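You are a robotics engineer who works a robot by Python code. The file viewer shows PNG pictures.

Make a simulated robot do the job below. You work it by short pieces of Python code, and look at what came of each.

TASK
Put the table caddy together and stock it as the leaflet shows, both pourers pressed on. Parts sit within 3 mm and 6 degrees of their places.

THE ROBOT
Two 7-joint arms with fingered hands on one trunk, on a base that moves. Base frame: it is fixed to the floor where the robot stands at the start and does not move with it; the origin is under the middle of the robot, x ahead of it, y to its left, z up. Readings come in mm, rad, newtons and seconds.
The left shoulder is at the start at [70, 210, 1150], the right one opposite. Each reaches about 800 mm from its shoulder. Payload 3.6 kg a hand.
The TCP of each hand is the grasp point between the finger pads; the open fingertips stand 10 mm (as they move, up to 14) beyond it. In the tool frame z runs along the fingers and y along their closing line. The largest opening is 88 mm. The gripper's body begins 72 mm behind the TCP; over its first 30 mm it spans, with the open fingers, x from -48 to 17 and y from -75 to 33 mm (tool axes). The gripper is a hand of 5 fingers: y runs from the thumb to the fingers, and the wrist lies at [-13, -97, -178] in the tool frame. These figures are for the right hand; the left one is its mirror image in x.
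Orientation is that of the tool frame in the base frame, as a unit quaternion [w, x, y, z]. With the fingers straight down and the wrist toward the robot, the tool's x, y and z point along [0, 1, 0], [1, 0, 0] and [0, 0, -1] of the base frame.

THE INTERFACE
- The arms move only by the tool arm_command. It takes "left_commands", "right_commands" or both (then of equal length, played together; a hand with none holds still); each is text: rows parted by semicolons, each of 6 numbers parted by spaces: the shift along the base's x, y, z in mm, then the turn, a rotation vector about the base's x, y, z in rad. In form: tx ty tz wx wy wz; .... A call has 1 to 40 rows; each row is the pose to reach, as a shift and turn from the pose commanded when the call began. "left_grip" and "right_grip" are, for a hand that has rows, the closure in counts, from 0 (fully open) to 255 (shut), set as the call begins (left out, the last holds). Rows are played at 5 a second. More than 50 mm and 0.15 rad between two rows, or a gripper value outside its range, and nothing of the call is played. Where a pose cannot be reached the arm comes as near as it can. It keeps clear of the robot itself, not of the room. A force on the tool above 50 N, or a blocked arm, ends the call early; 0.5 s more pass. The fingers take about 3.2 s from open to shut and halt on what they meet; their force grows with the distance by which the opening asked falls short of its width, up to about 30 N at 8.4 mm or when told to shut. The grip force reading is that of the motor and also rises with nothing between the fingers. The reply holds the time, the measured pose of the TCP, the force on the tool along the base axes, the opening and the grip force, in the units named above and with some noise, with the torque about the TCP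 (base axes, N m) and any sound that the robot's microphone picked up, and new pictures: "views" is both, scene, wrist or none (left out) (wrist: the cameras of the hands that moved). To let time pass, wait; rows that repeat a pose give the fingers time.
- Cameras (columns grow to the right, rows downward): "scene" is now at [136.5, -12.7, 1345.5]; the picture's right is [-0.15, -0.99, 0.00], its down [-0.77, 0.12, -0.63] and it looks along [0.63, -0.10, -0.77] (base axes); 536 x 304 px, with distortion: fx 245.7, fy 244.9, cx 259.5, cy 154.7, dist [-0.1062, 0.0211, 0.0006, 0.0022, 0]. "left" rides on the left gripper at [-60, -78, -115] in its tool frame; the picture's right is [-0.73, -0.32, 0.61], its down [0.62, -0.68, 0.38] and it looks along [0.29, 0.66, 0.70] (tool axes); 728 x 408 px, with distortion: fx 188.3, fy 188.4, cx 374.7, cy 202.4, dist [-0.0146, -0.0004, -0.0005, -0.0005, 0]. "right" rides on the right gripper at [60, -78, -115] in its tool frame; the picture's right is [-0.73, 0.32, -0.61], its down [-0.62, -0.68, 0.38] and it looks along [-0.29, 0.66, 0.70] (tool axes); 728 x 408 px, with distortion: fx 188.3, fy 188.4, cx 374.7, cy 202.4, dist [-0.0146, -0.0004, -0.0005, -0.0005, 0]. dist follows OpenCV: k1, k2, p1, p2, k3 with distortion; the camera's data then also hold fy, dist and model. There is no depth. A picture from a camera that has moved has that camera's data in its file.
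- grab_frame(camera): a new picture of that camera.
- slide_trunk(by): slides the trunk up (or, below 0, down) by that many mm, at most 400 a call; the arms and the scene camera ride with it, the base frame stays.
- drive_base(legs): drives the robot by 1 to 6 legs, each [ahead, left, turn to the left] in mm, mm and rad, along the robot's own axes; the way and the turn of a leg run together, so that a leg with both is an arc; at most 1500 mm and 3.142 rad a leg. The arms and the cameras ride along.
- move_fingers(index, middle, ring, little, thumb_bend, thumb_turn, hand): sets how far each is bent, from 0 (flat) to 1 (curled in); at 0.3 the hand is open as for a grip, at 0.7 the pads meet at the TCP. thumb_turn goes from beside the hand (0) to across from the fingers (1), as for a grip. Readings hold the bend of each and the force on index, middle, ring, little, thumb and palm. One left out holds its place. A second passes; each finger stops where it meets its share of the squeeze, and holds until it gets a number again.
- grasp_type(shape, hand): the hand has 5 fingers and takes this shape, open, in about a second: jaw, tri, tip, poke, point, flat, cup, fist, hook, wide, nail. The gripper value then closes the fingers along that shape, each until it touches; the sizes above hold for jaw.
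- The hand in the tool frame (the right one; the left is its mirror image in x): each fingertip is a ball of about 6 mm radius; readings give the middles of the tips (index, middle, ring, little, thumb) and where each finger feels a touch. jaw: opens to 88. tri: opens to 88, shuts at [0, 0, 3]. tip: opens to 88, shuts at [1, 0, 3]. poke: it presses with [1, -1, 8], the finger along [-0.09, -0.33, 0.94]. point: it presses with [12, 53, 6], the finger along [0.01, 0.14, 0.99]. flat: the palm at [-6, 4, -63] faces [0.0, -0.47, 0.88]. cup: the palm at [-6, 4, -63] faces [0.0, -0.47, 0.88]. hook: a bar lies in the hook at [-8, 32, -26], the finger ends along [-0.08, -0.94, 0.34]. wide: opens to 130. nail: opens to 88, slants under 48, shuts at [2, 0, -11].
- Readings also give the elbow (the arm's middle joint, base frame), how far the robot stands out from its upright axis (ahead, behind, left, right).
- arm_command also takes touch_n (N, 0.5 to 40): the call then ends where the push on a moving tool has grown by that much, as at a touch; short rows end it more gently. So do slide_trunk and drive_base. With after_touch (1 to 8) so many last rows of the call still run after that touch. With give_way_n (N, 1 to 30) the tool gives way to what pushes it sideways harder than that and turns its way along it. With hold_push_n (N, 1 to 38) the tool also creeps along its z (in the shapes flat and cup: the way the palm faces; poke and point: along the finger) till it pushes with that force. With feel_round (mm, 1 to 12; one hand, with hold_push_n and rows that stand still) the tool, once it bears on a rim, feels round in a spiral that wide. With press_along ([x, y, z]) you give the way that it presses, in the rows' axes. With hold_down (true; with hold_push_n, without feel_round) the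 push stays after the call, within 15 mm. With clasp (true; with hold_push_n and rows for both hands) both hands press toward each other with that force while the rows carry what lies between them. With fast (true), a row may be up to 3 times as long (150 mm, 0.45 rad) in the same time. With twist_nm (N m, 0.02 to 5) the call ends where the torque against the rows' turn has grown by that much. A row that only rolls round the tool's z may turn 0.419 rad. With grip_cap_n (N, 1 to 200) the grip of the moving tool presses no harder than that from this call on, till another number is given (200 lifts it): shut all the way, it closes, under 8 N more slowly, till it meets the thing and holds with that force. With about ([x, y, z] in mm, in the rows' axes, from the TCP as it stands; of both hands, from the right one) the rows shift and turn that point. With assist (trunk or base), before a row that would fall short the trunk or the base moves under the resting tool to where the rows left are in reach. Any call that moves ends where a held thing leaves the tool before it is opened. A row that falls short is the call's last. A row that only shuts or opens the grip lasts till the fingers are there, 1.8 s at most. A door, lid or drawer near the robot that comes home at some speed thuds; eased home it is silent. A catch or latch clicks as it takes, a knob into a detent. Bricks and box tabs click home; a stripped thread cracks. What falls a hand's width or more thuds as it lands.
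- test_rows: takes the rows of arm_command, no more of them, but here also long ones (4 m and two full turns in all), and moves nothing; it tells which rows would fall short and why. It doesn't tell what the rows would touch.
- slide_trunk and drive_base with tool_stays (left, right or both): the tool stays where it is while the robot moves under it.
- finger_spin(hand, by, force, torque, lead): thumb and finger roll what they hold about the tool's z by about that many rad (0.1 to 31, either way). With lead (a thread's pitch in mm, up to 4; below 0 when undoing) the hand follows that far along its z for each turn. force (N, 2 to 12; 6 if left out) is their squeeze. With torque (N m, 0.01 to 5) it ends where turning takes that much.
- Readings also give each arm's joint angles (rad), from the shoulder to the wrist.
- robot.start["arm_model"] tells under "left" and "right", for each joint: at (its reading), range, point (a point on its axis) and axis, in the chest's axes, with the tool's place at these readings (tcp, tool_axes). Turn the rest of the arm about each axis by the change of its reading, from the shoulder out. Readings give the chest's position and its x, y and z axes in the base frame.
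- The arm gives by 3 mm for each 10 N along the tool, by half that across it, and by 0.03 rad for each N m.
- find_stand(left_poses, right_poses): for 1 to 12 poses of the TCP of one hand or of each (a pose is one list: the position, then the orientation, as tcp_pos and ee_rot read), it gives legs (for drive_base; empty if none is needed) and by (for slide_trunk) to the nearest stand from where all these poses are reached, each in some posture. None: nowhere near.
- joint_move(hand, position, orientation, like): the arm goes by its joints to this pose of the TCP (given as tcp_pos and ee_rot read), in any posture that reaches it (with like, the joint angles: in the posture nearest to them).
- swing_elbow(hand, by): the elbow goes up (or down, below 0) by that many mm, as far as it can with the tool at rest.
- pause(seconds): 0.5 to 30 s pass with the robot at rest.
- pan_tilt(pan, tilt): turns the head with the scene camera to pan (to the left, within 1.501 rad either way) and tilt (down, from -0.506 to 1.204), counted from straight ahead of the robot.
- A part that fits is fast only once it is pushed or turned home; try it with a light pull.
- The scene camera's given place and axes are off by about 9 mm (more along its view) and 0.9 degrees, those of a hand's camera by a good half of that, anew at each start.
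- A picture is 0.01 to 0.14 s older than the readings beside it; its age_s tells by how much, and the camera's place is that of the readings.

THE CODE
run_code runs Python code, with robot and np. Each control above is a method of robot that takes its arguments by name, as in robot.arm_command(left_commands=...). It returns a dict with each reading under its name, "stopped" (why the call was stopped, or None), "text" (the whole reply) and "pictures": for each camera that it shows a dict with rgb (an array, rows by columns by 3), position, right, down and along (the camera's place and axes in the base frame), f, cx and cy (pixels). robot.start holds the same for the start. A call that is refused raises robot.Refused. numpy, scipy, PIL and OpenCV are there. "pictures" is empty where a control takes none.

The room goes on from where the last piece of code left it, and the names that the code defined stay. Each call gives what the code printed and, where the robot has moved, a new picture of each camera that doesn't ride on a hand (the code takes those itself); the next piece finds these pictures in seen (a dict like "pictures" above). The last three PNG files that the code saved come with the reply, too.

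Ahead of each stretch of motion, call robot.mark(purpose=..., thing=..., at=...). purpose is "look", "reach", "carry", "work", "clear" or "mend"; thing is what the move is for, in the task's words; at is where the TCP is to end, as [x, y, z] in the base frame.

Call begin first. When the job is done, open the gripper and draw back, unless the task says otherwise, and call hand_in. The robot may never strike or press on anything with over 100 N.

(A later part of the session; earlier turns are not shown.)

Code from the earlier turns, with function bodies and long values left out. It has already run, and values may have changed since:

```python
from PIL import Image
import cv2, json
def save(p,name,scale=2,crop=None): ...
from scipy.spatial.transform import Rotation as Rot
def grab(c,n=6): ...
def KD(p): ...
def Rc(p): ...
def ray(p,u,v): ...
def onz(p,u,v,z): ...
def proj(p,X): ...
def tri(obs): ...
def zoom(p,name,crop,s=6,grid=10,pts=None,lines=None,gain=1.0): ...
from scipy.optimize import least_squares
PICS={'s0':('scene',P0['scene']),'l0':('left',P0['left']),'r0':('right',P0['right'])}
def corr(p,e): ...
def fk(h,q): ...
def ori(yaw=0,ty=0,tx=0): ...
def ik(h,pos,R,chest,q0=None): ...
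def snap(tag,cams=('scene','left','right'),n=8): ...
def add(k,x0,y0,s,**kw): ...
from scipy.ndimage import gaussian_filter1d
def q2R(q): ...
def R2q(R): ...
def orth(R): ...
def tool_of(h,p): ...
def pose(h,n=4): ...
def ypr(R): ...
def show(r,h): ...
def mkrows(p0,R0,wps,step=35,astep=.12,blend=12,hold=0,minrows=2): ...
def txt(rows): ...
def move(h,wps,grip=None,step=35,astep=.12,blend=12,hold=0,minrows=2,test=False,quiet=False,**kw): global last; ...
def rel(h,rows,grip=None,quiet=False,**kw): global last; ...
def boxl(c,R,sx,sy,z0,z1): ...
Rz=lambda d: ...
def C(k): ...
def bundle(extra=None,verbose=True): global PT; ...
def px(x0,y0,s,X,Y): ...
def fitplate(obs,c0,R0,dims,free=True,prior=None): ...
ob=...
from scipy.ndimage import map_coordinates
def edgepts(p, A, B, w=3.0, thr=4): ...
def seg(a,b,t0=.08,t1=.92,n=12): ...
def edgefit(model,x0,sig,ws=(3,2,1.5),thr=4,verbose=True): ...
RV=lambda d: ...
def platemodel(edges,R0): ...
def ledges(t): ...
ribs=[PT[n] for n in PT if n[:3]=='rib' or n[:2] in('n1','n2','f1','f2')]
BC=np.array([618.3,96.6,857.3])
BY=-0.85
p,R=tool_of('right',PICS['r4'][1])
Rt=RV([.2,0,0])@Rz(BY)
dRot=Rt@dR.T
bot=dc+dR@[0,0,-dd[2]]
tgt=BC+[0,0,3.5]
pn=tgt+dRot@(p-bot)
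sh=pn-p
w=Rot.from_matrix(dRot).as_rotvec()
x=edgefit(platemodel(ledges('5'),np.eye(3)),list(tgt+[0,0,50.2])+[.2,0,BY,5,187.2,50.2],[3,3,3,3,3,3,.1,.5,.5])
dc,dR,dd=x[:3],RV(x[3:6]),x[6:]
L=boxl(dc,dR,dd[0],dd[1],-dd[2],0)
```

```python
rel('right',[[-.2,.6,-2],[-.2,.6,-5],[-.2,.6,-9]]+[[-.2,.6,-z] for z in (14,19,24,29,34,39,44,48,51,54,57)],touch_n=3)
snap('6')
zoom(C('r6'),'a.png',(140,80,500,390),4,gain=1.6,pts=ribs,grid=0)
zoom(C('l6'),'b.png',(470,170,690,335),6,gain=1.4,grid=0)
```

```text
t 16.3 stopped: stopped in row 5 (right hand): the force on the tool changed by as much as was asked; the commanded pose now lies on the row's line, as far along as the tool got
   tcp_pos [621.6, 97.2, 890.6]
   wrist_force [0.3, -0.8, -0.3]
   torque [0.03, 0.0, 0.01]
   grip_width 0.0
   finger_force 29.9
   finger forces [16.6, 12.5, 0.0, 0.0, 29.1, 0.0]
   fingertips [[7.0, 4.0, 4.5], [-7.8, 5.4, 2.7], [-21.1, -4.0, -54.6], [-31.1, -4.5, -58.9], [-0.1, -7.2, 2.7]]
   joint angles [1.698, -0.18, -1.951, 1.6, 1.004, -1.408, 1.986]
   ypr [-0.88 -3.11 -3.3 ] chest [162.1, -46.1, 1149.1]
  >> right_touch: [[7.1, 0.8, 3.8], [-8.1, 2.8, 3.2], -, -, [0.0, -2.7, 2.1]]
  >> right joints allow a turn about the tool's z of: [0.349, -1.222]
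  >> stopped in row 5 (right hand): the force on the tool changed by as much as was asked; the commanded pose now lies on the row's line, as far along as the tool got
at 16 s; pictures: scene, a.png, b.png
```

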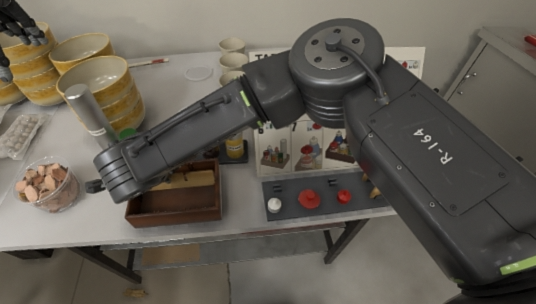

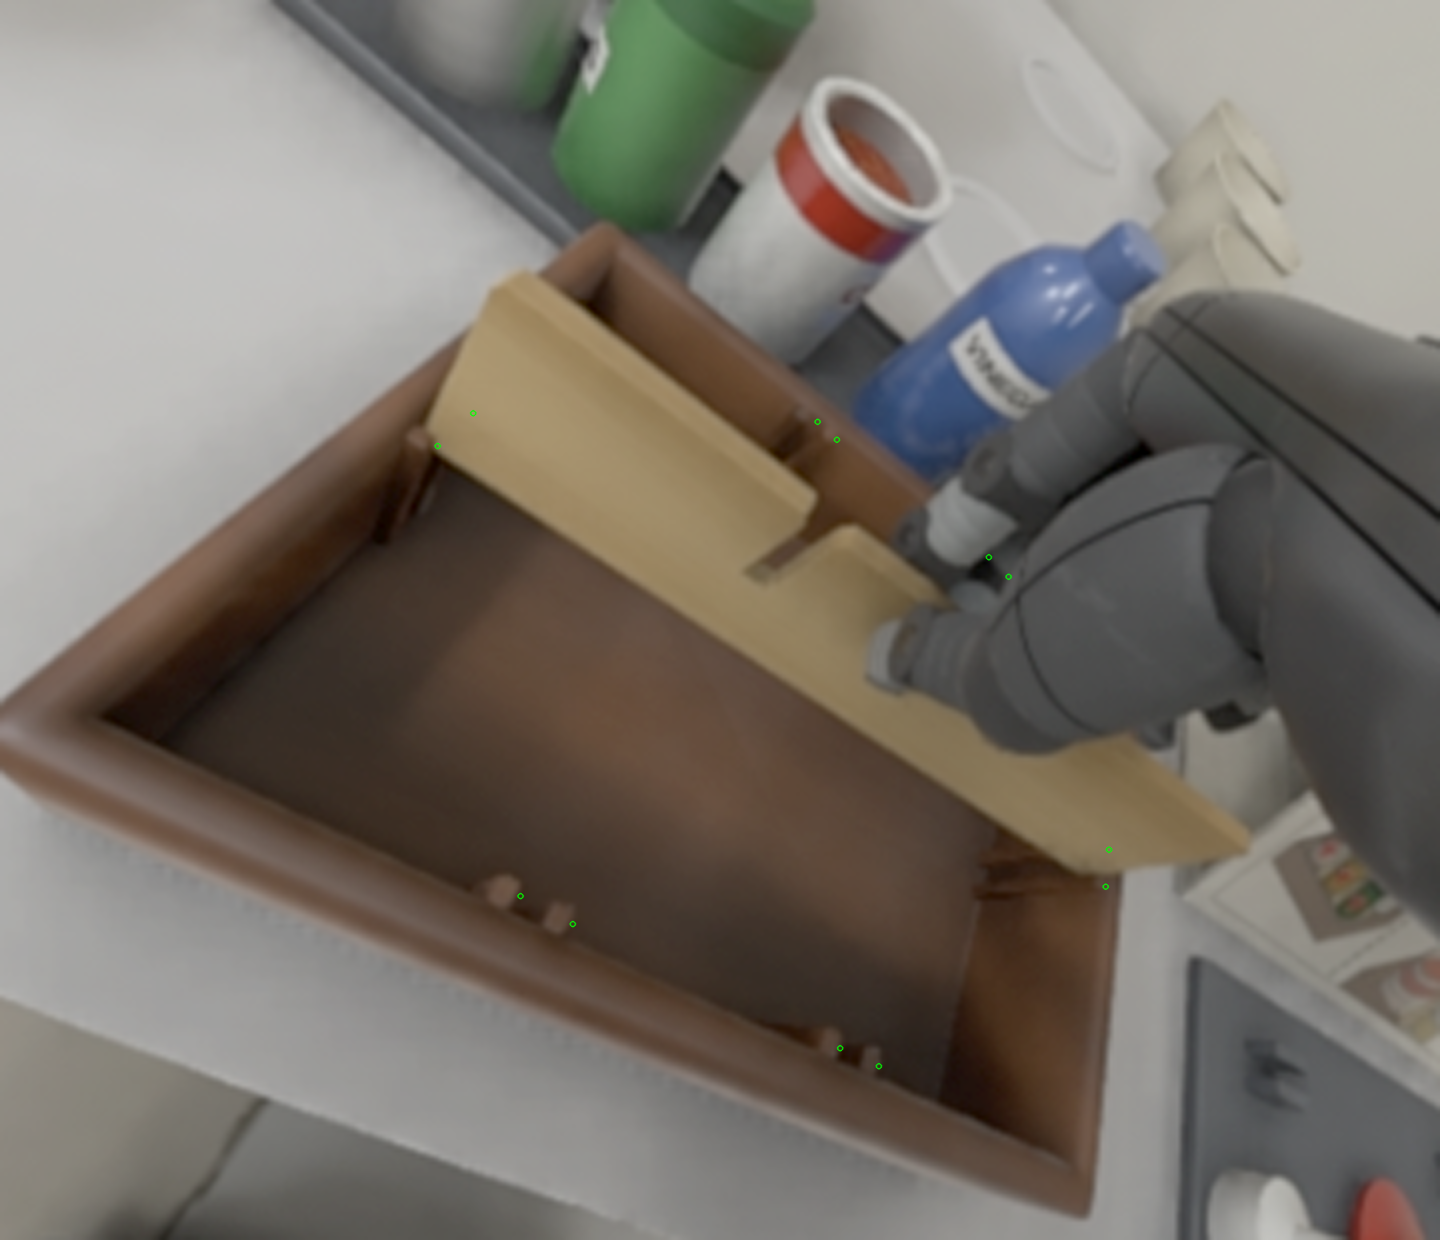

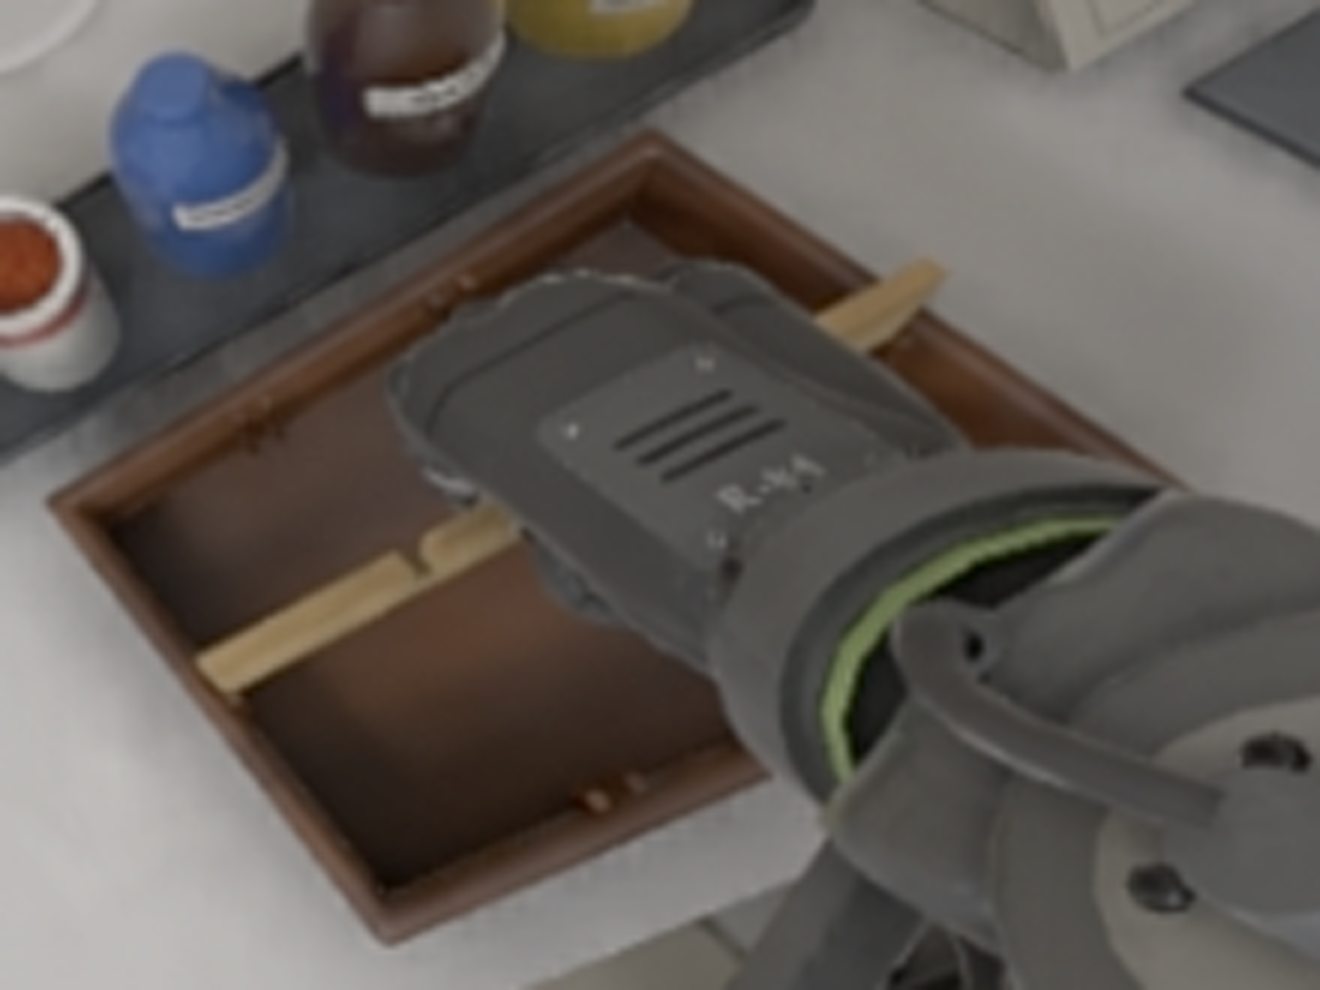

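```python
ed=[e for e in ledges('6') if e[0][0]!='s']
x=edgefit(platemodel(ed,np.eye(3)),[618.5,97.3,902,1,0,BY,5,187.5,50.2],[3,3,3,3,3,3,.1,.3,.3])
dc,dR,dd=x[:3],RV(x[3:6]),x[6:]
for sy in (1,-1): print('bottom end',dc+dR@[0,sy*dd[1]/2,-dd[2]])
for n,q in dict(ribLn=(419,438),n1a=(504,891),n1b=(559,918),n2a=(829,1043),n2b=(869,1061)).items(): print(n,onz(C('r6'),*px(140,80,4,*q),PT[n][2])-PT[n])
zoom(C('r6'),'a.png',(340,240,480,340),9,gain=2,grid=0)
```

```text
r6 n30 0.01/0.08 | r6 n11 -0.00/0.18 | r6 n11 -0.06/0.41 | r6 n12 -0.00/0.12 | r6 n8 0.02/0.28 | l6 n10 0.05/0.08 | l6 n10 -0.07/0.05 | l6 n5 -0.25/0.40
x [619.28  97.41 901.35   1.38   1.04  -0.36   4.99 187.31  50.26] 
sd [0.15 0.23 0.2  0.14 0.23 0.09 0.1  0.33 0.25]
bottom end [618.97727176 192.24776853 853.35300674]
bottom end [617.76852407   4.99139081 848.85953449]
ribLn [-0.67101357  2.92467587  0.        ]
n1a [-0.30017069  2.4727956   0.        ]
n1b [-0.04668829  2.32315457  0.        ]
n2a [0.01941625 2.50900682 0.        ]
n2b [0.09693552 2.34652393 0.        ]
at 16 s; pictures: a.png
```

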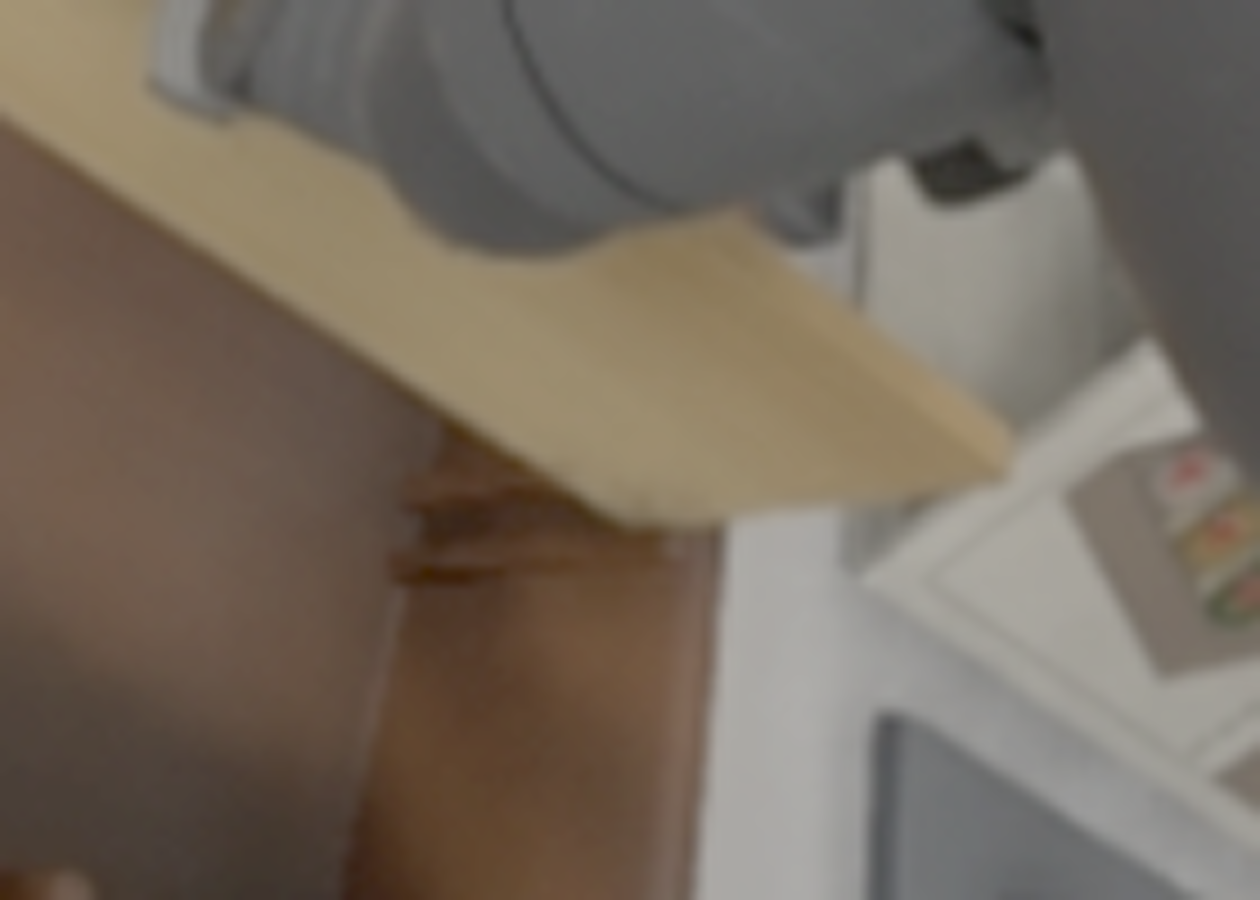

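```python
rel('right',[[-.3,.6,-2,-.01],[-.4,1.1,-5,-.02]]+[[-.4,1.1,-z,-.02] for z in (9,14,19,24,29,34,38,41,44,46,48)],touch_n=6)
snap('7')
zoom(C('r7'),'a.png',(100,20,520,400),4,gain=1.6,grid=0)
zoom(C('l7'),'b.png',(470,170,690,335),6,gain=1.4,grid=0)
```

```text
t 19.5 stopped: stopped in row 13 (right hand): the force on the tool changed by as much as was asked; the commanded pose now lies on the row's line, as far along as the tool got
   tcp_pos [621.2, 98.1, 848.4]
   wrist_force [-1.6, 0.0, 0.3]
   torque [0.02, 0.0, -0.02]
   grip_width 0.0
   finger_force 30.0
   finger forces [17.2, 12.4, 0.1, 0.0, 31.4, 0.0]
   fingertips [[7.9, 4.0, 4.6], [-7.8, 5.4, 2.7], [-21.1, -4.0, -54.6], [-31.1, -4.5, -58.9], [-0.1, -7.2, 2.7]]
   joint angles [1.567, -0.206, -1.981, 1.525, 0.895, -1.421, 1.977]
   ypr [-2.01 -3.46 -3.26] chest [161.9, -47.6, 1150.1]
  >> right_touch: [[8.1, 0.7, 4.1], [-7.9, 2.4, 3.0], -, -, [-0.2, -4.5, 2.3]]
  >> right joints allow a turn about the tool's z of: [0.349, -1.222]
  >> stopped in row 13 (right hand): the force on the tool changed by as much as was asked; the commanded pose now lies on the row's line, as far along as the tool got
at 20 s; pictures: scene, a.png, b.png
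```

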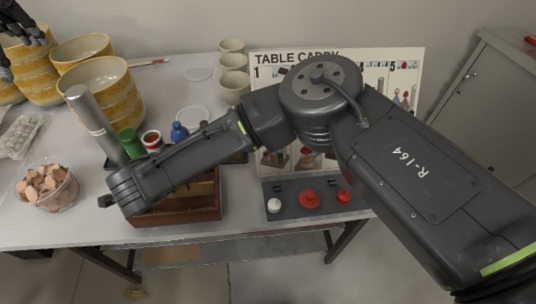

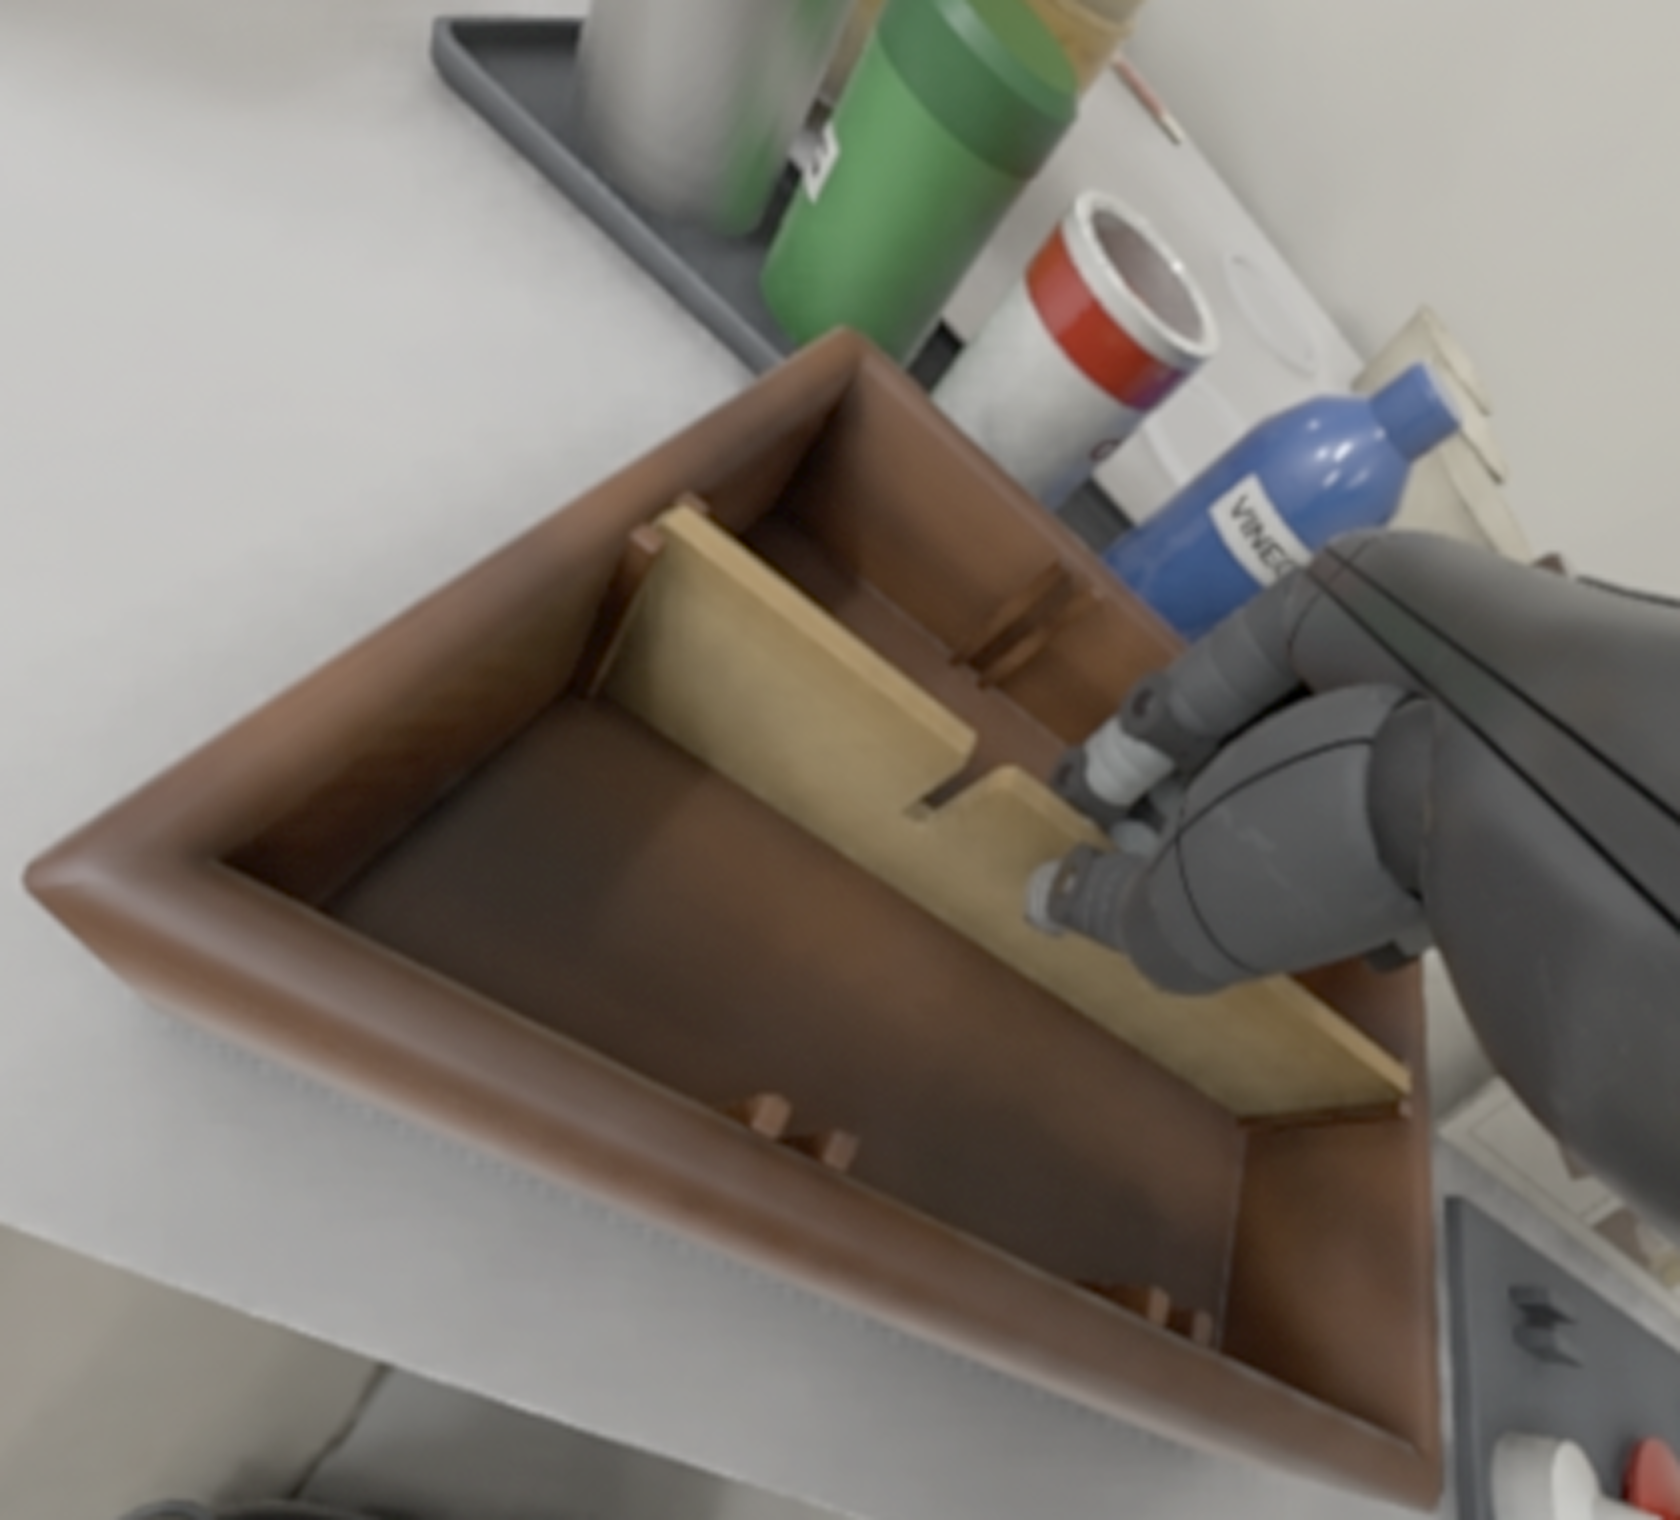

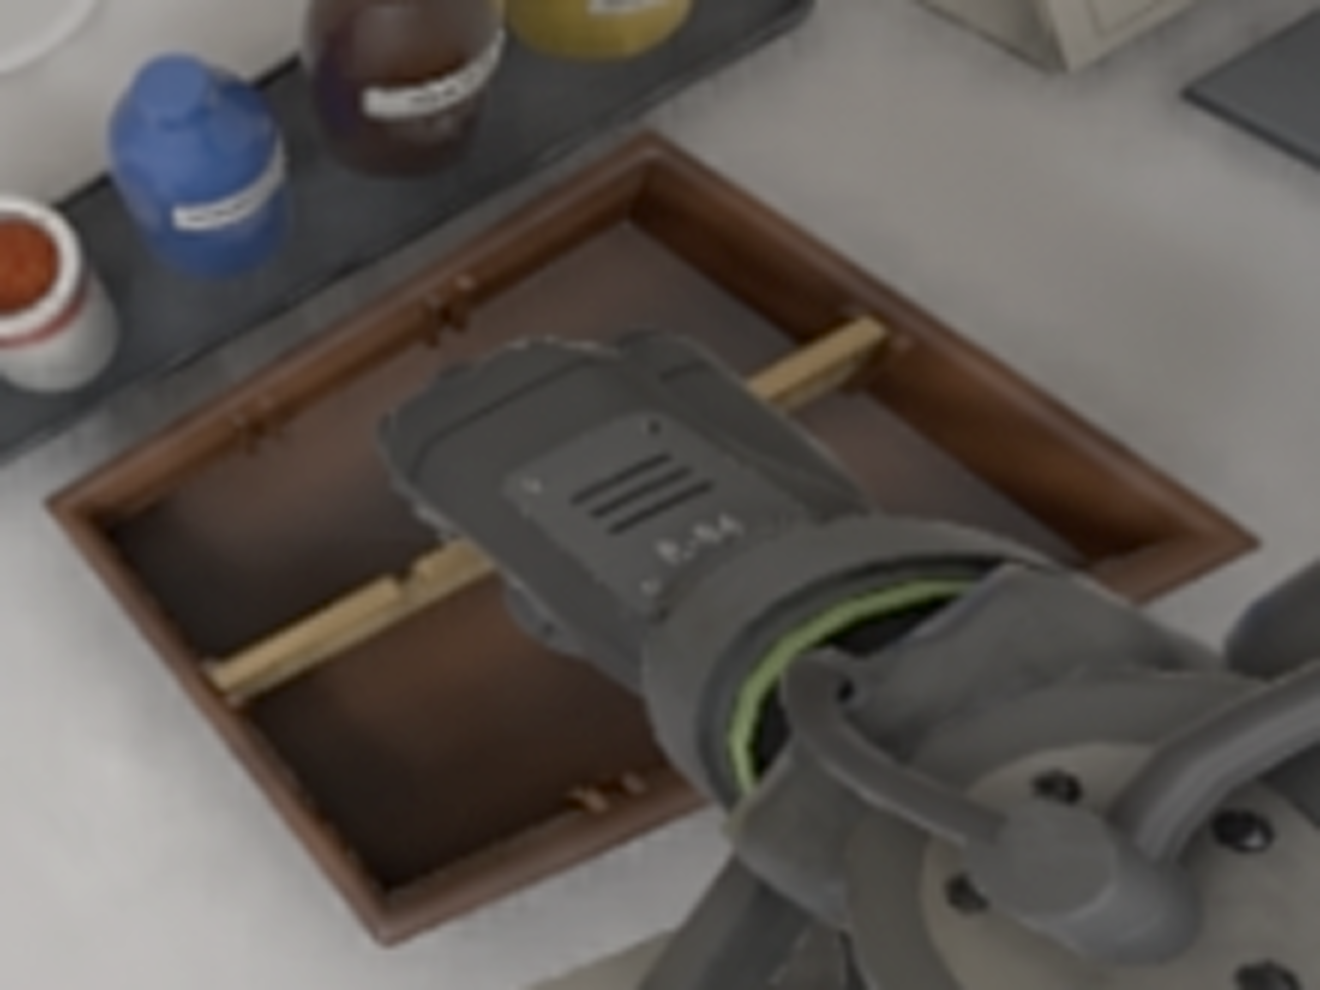

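```python
robot.mark(purpose="clear",thing="long divider",at=[621,98,915])
rel('right',[[0,0,0]],grip=180)
robot.mark(purpose="reach",thing="first cross divider",at=[601,-441,849])
p,R=pose('right')
wps=[((p[0],p[1],920),R),((601,-405,920),ori(-1.6)),((601,-441,885),ori(-1.6))]
move('right',wps,step=42,blend=18)
snap('8')
save(PICS['r8'][1],'a.png',2)
zoom(C('r8'),'b.png',(140,120,480,390),5,gain=1.3,lines=boxl((601.9,-417.8,858.5),Rz(-1.65),5,123,-50,0)+boxl((552.1,-417.1,858.5),Rz(-1.65),5,123,-50,0))
zoom(C('l8'),'c.png',(470,170,690,335),6,gain=1.4)
```

```text
t 21.2 stopped: None
   tcp_pos [621.7, 99.5, 848.0]
   wrist_force [0.5, -0.4, 0.0]
   torque [0.02, 0.0, -0.03]
   grip_width 26.6
   finger_force 0.0
   finger forces [0.0, 0.1, 0.0, 0.0, 0.1, 0.1]
   fingertips [[7.9, 18.8, 2.8], [-7.3, 18.0, 2.6], [-21.0, -6.2, -47.3], [-30.6, -7.1, -51.5], [-0.2, -20.0, 1.4]]
   joint angles [1.566, -0.206, -1.983, 1.527, 0.894, -1.421, 1.979]
   ypr [-2.01 -3.46 -3.26] chest [162.4, -47.5, 1150.2]
  >> right_mean force: [-0.46, 0.02, 0.48]
  >> right joints allow a turn about the tool's z of: [0.349, -1.222]
t 25.9 stopped: None
   tcp_pos [600.5, -439.0, 885.6]
   wrist_force [-0.1, -1.0, 0.1]
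   torque [-0.02, -0.01, 0.01]
   grip_width 26.6
   finger_force 0.0
   finger forces [0.0, 0.0, 0.0, 0.0, 0.0, 0.1]
   fingertips [[7.9, 18.8, 2.8], [-7.3, 18.0, 2.6], [-21.1, -5.9, -45.8], [-30.6, -7.1, -51.5], [-0.2, -20.0, 1.4]]
   joint angles [1.838, 1.616, -2.131, 2.122, 0.949, -0.81, 0.785]
   ypr [ 0.16  0.   -1.46] chest [162.5, -49.8, 1151.4]
  >> right joints allow a turn about the tool's z of: [1.047, -2.094]
at 26 s; pictures: scene, a.png, b.png, c.png
```

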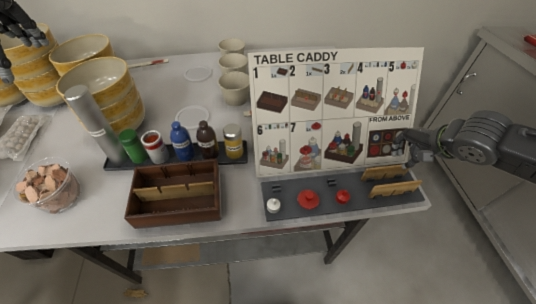

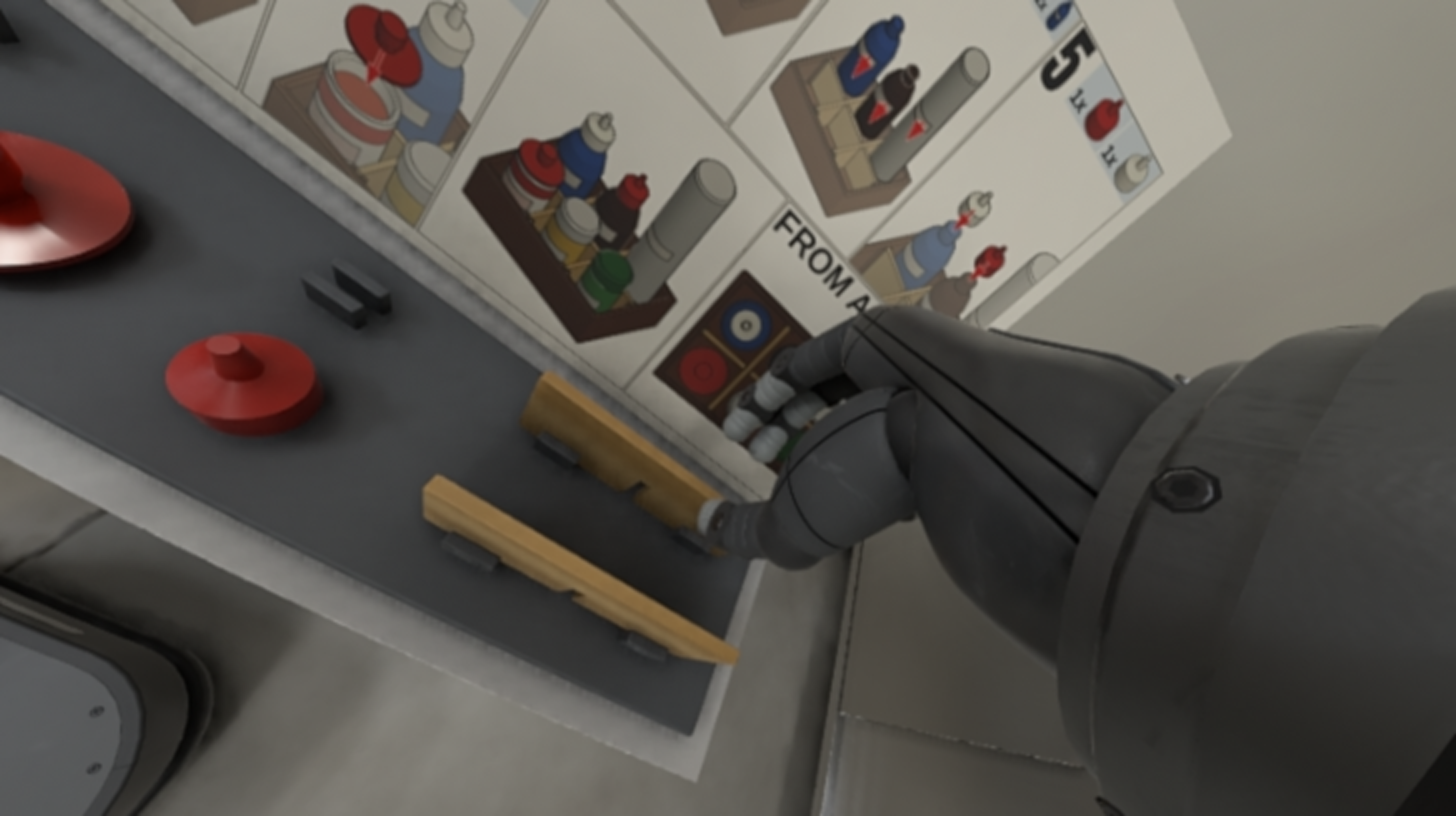

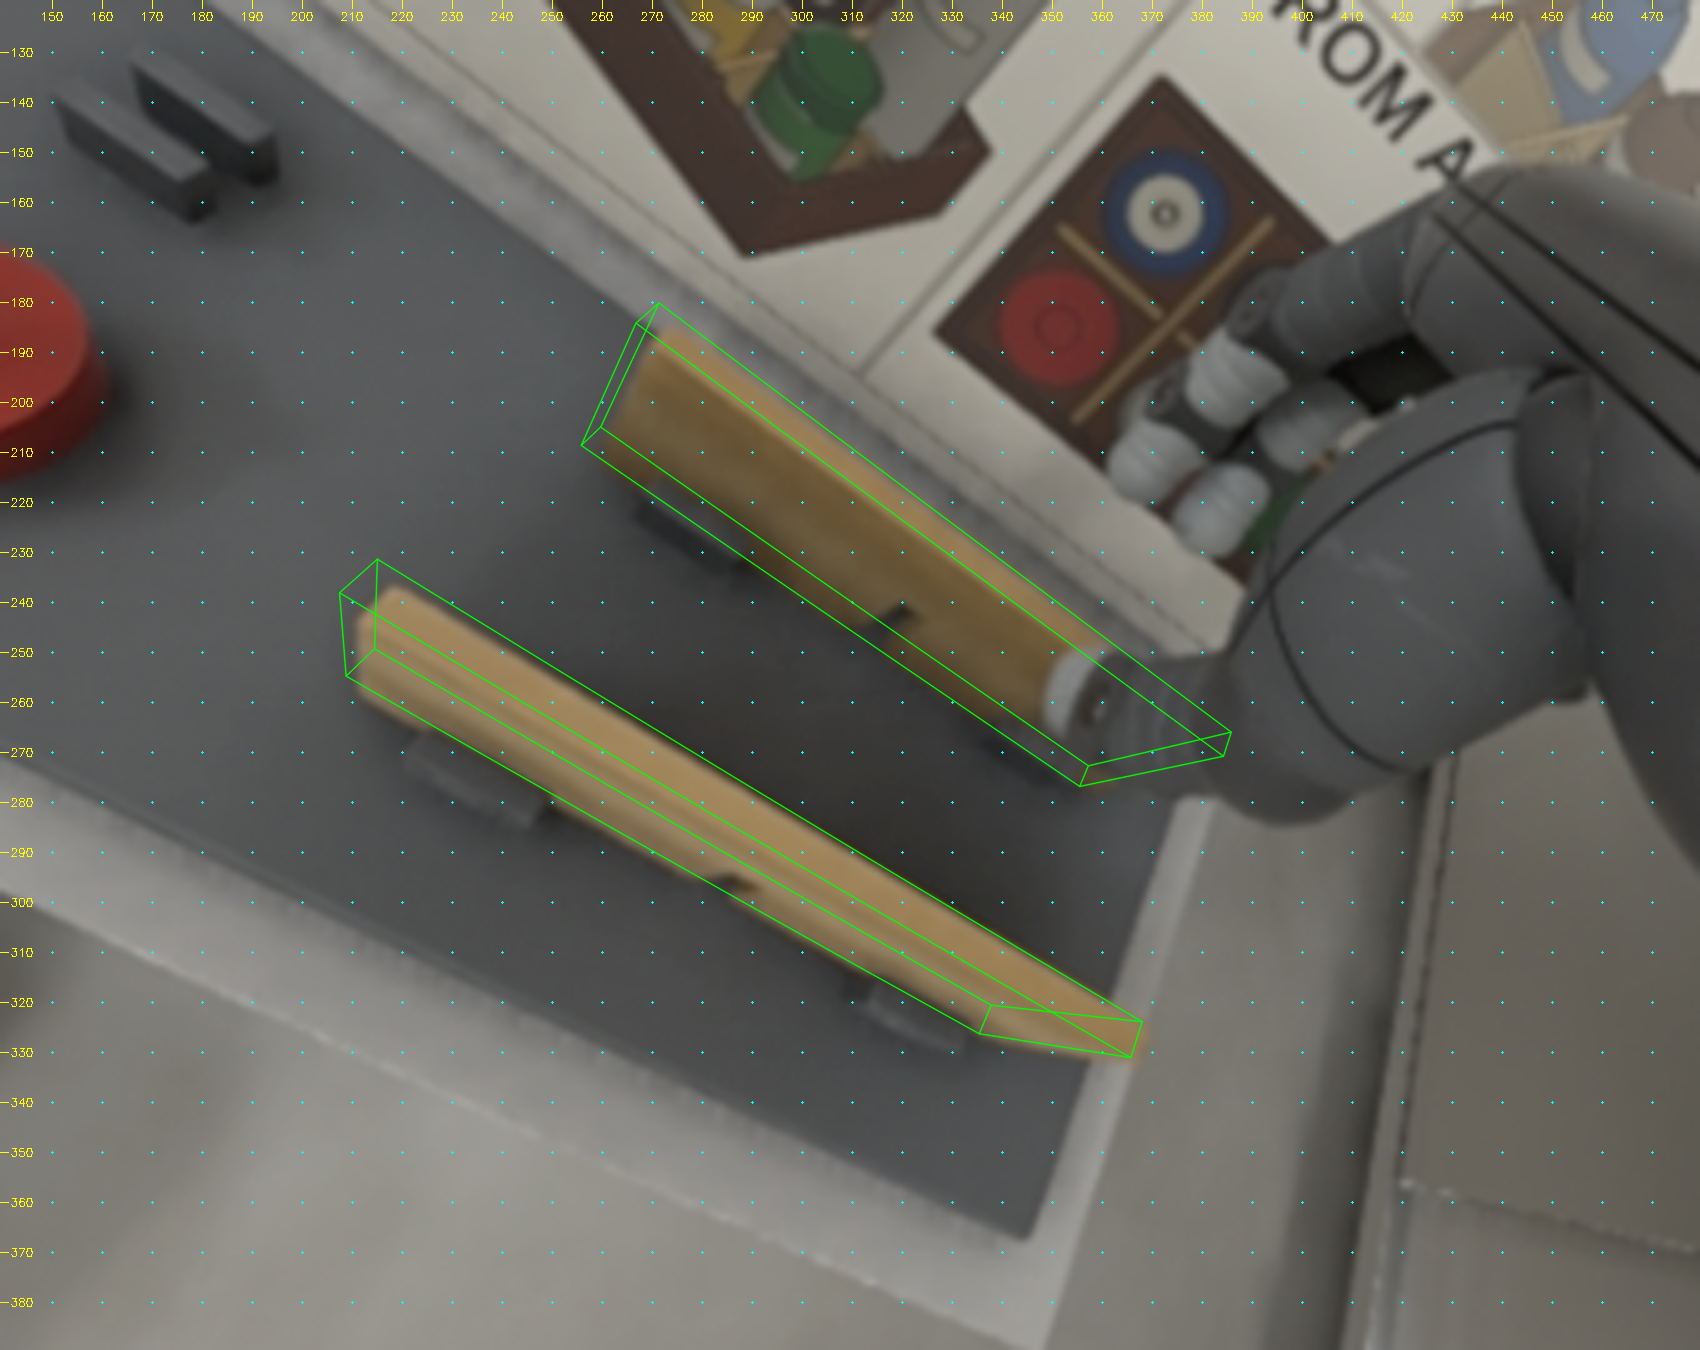

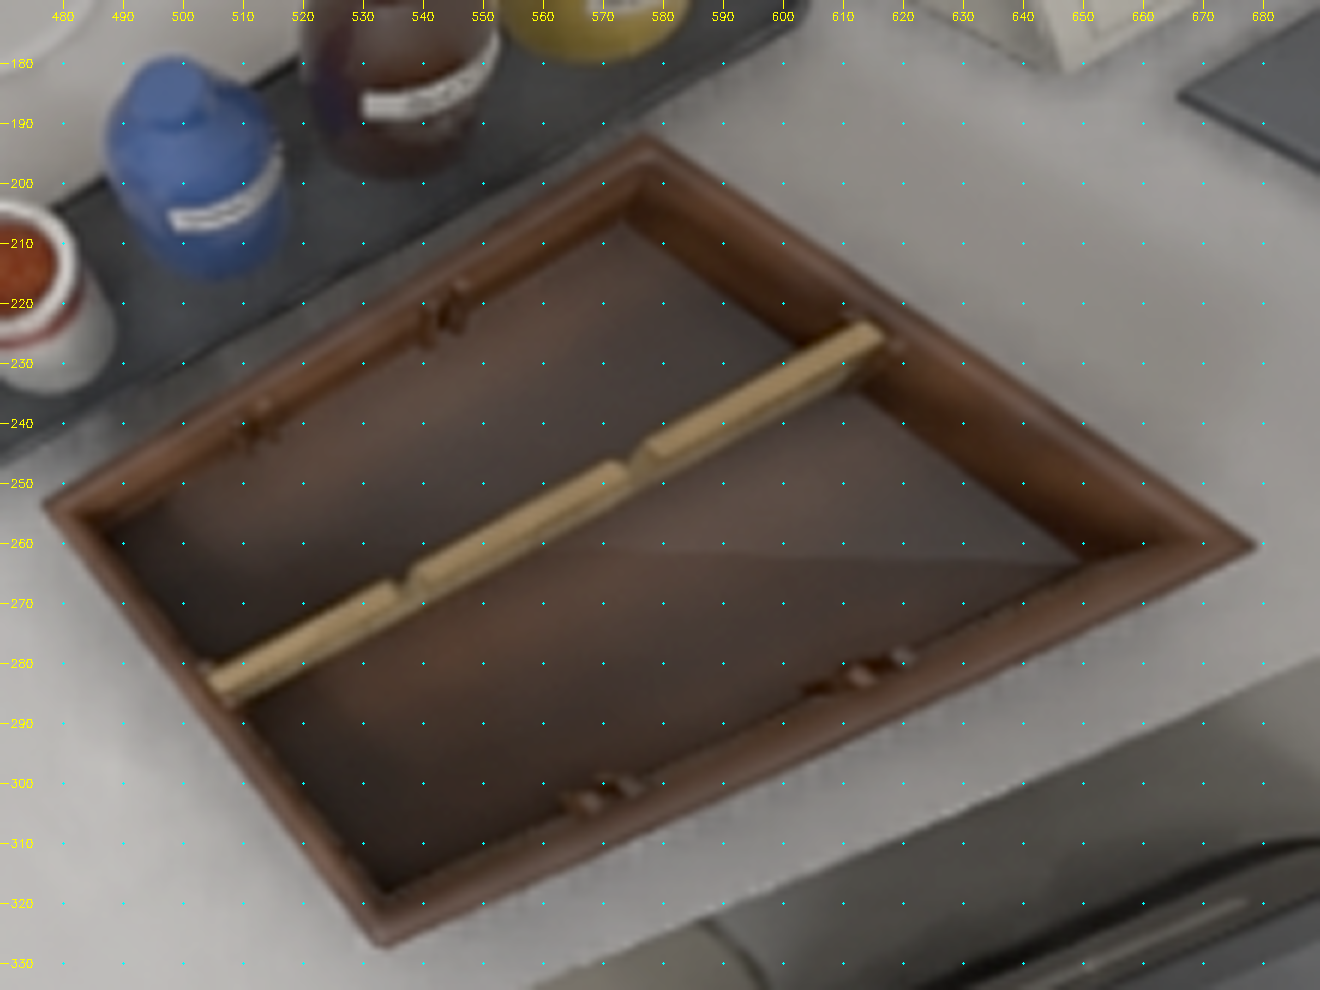

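```python
def rectify(p,o,ex,ey,W,H,s=4,gain=1.0):
    g=np.mgrid[0:int(H*s),0:int(W*s)]; X=np.array(o)+(g[1].ravel()[:,None]/s)*np.array(ex)+(g[0].ravel()[:,None]/s)*np.array(ey)
    Xc=(X-p['position'])@Rc(p); a=Xc[:,0]/Xc[:,2];b=Xc[:,1]/Xc[:,2];r2=a*a+b*b;k1,k2,p1,p2,k3=p['dist'];f=1+k1*r2+k2*r2*r2
    u=(a*f+2*p1*a*b+p2*(r2+2*a*a))*p['f']+p['cx'];v=(b*f+p1*(r2+2*b*b)+2*p2*a*b)*p['fy']+p['cy']; u[(Xc[:,2]<1)|(r2>8)]=-9
    im=cv2.remap(p['rgb'],u.reshape(g[0].shape).astype('f'),v.reshape(g[0].shape).astype('f'),cv2.INTER_CUBIC)
    return (255*(im/255.)**(1/gain)).astype(np.uint8)
ey=PT['lfBL']-PT['lfTL'];Hh=np.linalg.norm(ey);ey/=Hh
Image.fromarray(rectify(C('r8'),PT['lfTL']+[0,-60,0],[0,-1,0],ey,380,Hh,4,1.3)).save('a.png')
e1=[('r8',(-1,1,-1),(-1,-1,-1),.3,.45,4),('r8',(-1,1,-1),(-1,-1,-1),.55,.72,4),('r8',(-1,1,0),(-1,1,-1)),('r8',(1,1,0),(1,-1,0),.03,.65,16),('s8',(1,1,0),(1,-1,0),.1,.7,10),('s8',(1,1,0),(1,1,-1),.3,.8,5)]
x1=edgefit(platemodel(e1,np.eye(3)),[600.5,-419.5,858.5,0,0,-1.65,5,123,50],[3,3,3,.3,1,2,.1,.5,.2])
e2=[('r8',(-1,1,-1),(-1,-1,-1),.3,.45,4),('r8',(-1,1,-1),(-1,-1,-1),.55,.72,4),('r8',(-1,1,0),(-1,1,-1)),('r8',(-1,-1,0),(-1,-1,-1)),('r8',(1,1,0),(1,-1,0),.03,.95,20),('r8',(1,1,0),(-1,1,0),.3,.7,3),('s8',(1,1,0),(1,-1,0),.1,.7,10),('s8',(1,1,0),(1,1,-1),.3,.8,5)]
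x2=edgefit(platemodel(e2,np.eye(3)),[551,-419,858.5,0,0,-1.65,5,123,50],[3,3,3,.3,1,2,.1,1.5,.2])
```

```text
r8 n4 -0.04/0.17 | r8 n4 -0.12/0.15 | r8 n12 0.01/0.07 | r8 n16 -0.01/0.12 | s8 n10 -0.21/0.80 | s8 n5 -0.06/0.04
x [ 602.36 -420.74  856.84   -0.12    0.01   -1.08    5.01  122.98   50.01] 
sd [0.59 0.32 0.98 0.25 0.35 0.24 0.1  0.5  0.2 ]
r8 n4 -0.01/0.04 | r8 n4 -0.02/0.05 | r8 n12 -0.05/0.09 | r8 n12 -0.03/0.14 | r8 n20 0.02/0.09 | r8 n3 0.16/0.05 | s8 n10 0.05/0.09 | s8 n5 -0.17/0.11
x [ 551.52 -420.17  857.89    0.04    0.11   -1.07    5.03  122.79   50.  ] 
sd [0.17 0.37 0.77 0.21 0.17 0.08 0.09 0.82 0.2 ]
at 26 s; pictures: a.png
```

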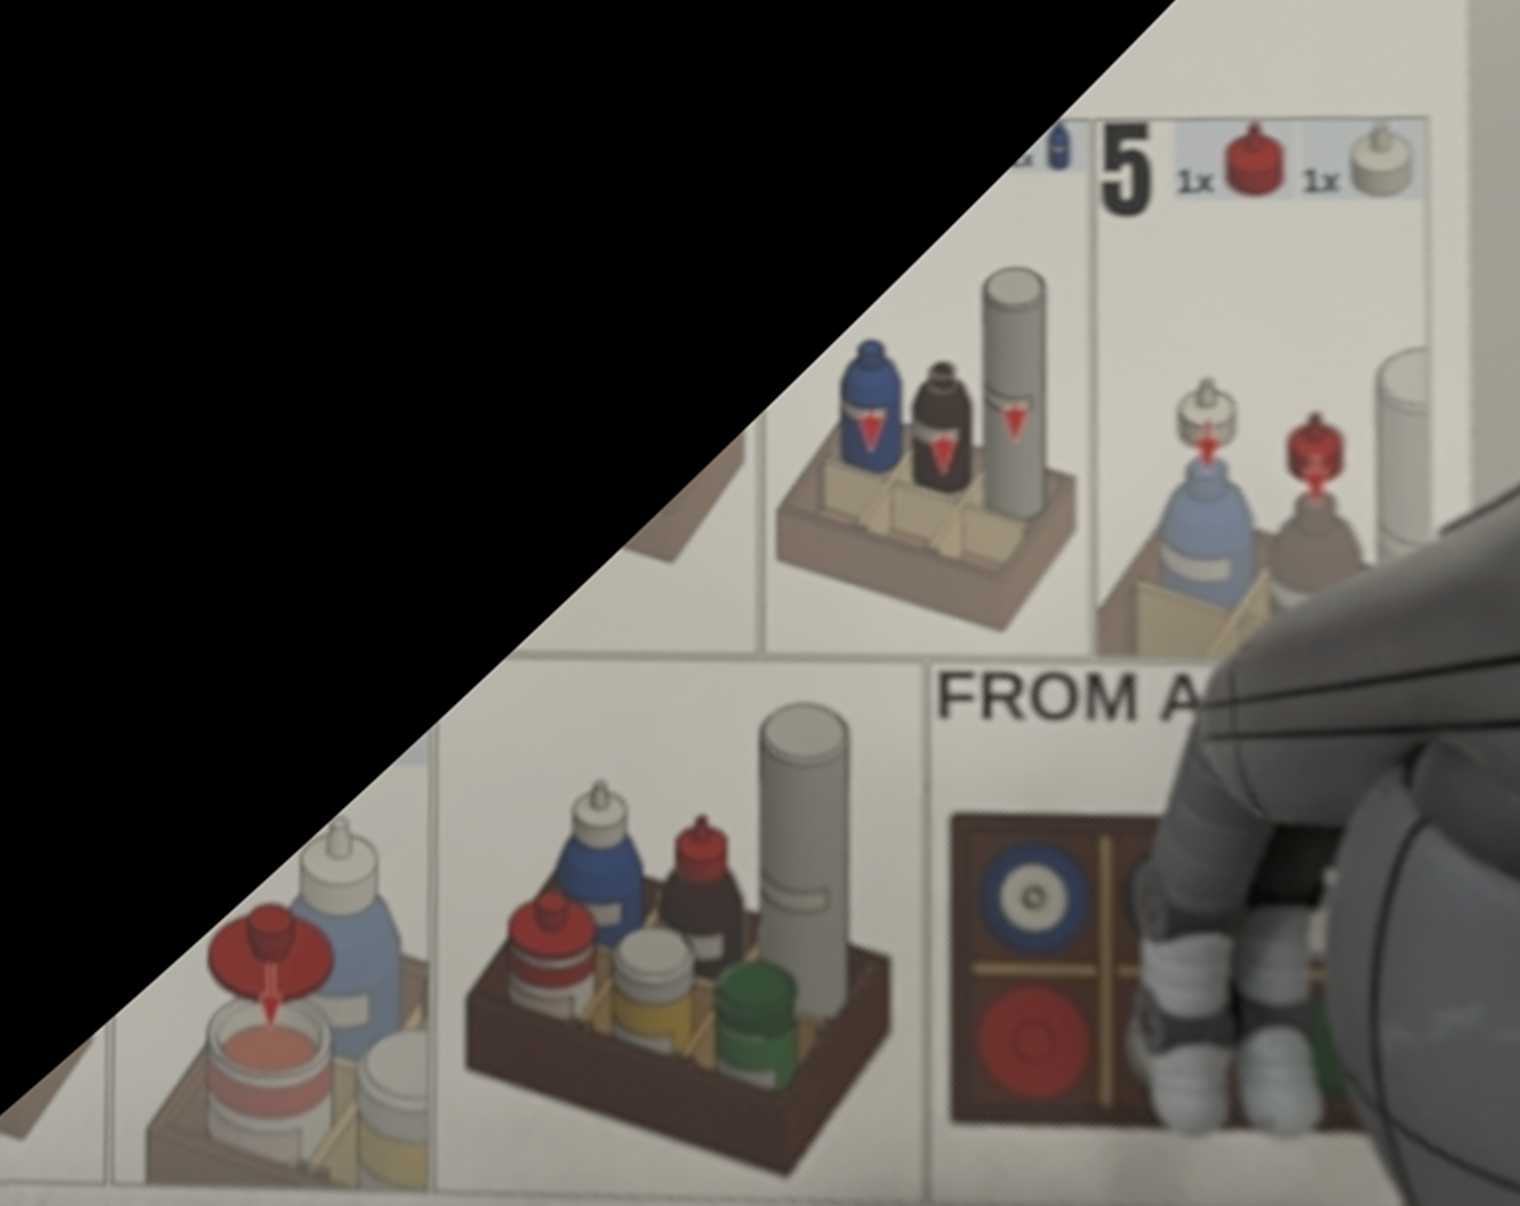

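```python
move('right',[((602.3,-443.7,847.5),ori(-1.3))],step=20,quiet=True)
rel('right',[[0,0,0]]*2,grip=255)
if last['right_finger forces'][4]>15:
    BC=np.array([618.1,99.0,857.3]); BY=-0.75
    cell=lambda dx,dy,z:np.r_[(BC+Rz(BY)@[dx,dy,0])[:2],z]
    robot.mark(purpose="carry",thing="first cross divider",at=list(cell(23,32.3,848)))
    p,R=pose('right')
    wps=[((p[0],p[1],925),R),((615,-150,935),ori(50)),(cell(23,5,935),ori(88.5)),(cell(23,32.3,907),ori(88.5))]
    move('right',wps,test=True,step=36,astep=.11)
    move('right',wps,step=36,astep=.11,blend=14)
    snap('9')
    save(PICS['r9'][1],'a.png',2); zoom(C('l9'),'b.png',(470,170,690,335),6,gain=1.4); zoom(C('s9'),'c.png',(100,110,255,235),8,gain=1.3)
```

```text
t 29.1 stopped: None
   tcp_pos [603.4, -444.0, 848.2]
   wrist_force [0.9, 0.3, 0.4]
   torque [0.03, -0.03, -0.05]
   grip_width 0.0
   finger_force 30.1
   finger forces [16.7, 13.0, 0.0, 0.0, 28.9, 0.0]
   fingertips [[6.3, 4.1, 4.5], [-7.2, 3.6, 3.5], [-20.2, -6.5, -50.0], [-29.7, -5.6, -54.5], [0.7, -7.9, 2.1]]
   joint angles [1.756, 1.564, -2.183, 2.058, 0.846, -0.689, 0.867]
   ypr [ 0.16  0.16 -0.97] chest [162.7, -49.9, 1151.4]
  >> right_mean force: [0.15, -0.02, -0.11]
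  >> right_touch: [[6.4, 0.8, 4.1], [-7.9, 0.5, 2.6], -, -, [-0.2, -4.5, 2.0]]
  >> right joints allow a turn about the tool's z of: [1.396, -0.349]
21 every row is in reach
right fingertips at the last pose, as now bent (base frame): [[634.0, 134.0, 903.0], [649.0, 133.0, 904.0], [662.0, 124.0, 958.0], [671.0, 123.0, 963.0], [641.0, 122.0, 905.0]]
t 34.6 stopped: None
   tcp_pos [641.9, 132.1, 906.4]
   wrist_force [0.2, -0.2, -0.6]
   torque [-0.01, 0.02, -0.01]
   grip_width 0.0
   finger_force 29.7
   finger forces [16.5, 13.1, 0.1, 0.1, 29.5, 0.0]
   fingertips [[7.5, 2.4, 4.0], [-7.2, 3.7, 3.0], [-20.2, -3.8, -54.3], [-30.9, -5.4, -59.1], [0.7, -7.9, 2.1]]
   joint angles [1.538, 0.009, -1.738, 1.285, 1.805, -0.778, -0.372]
   ypr [-0.34 -0.12 88.28] chest [163.1, -47.5, 1150.6]
  >> right_touch: [[7.8, -0.6, 4.3], [-8.1, -0.1, 2.7], -, -, [0.6, -4.7, 2.1]]
  >> right joints allow a turn about the tool's z of: [1.92, -0.698]
at 35 s; pictures: scene, a.png, b.png, c.png
```

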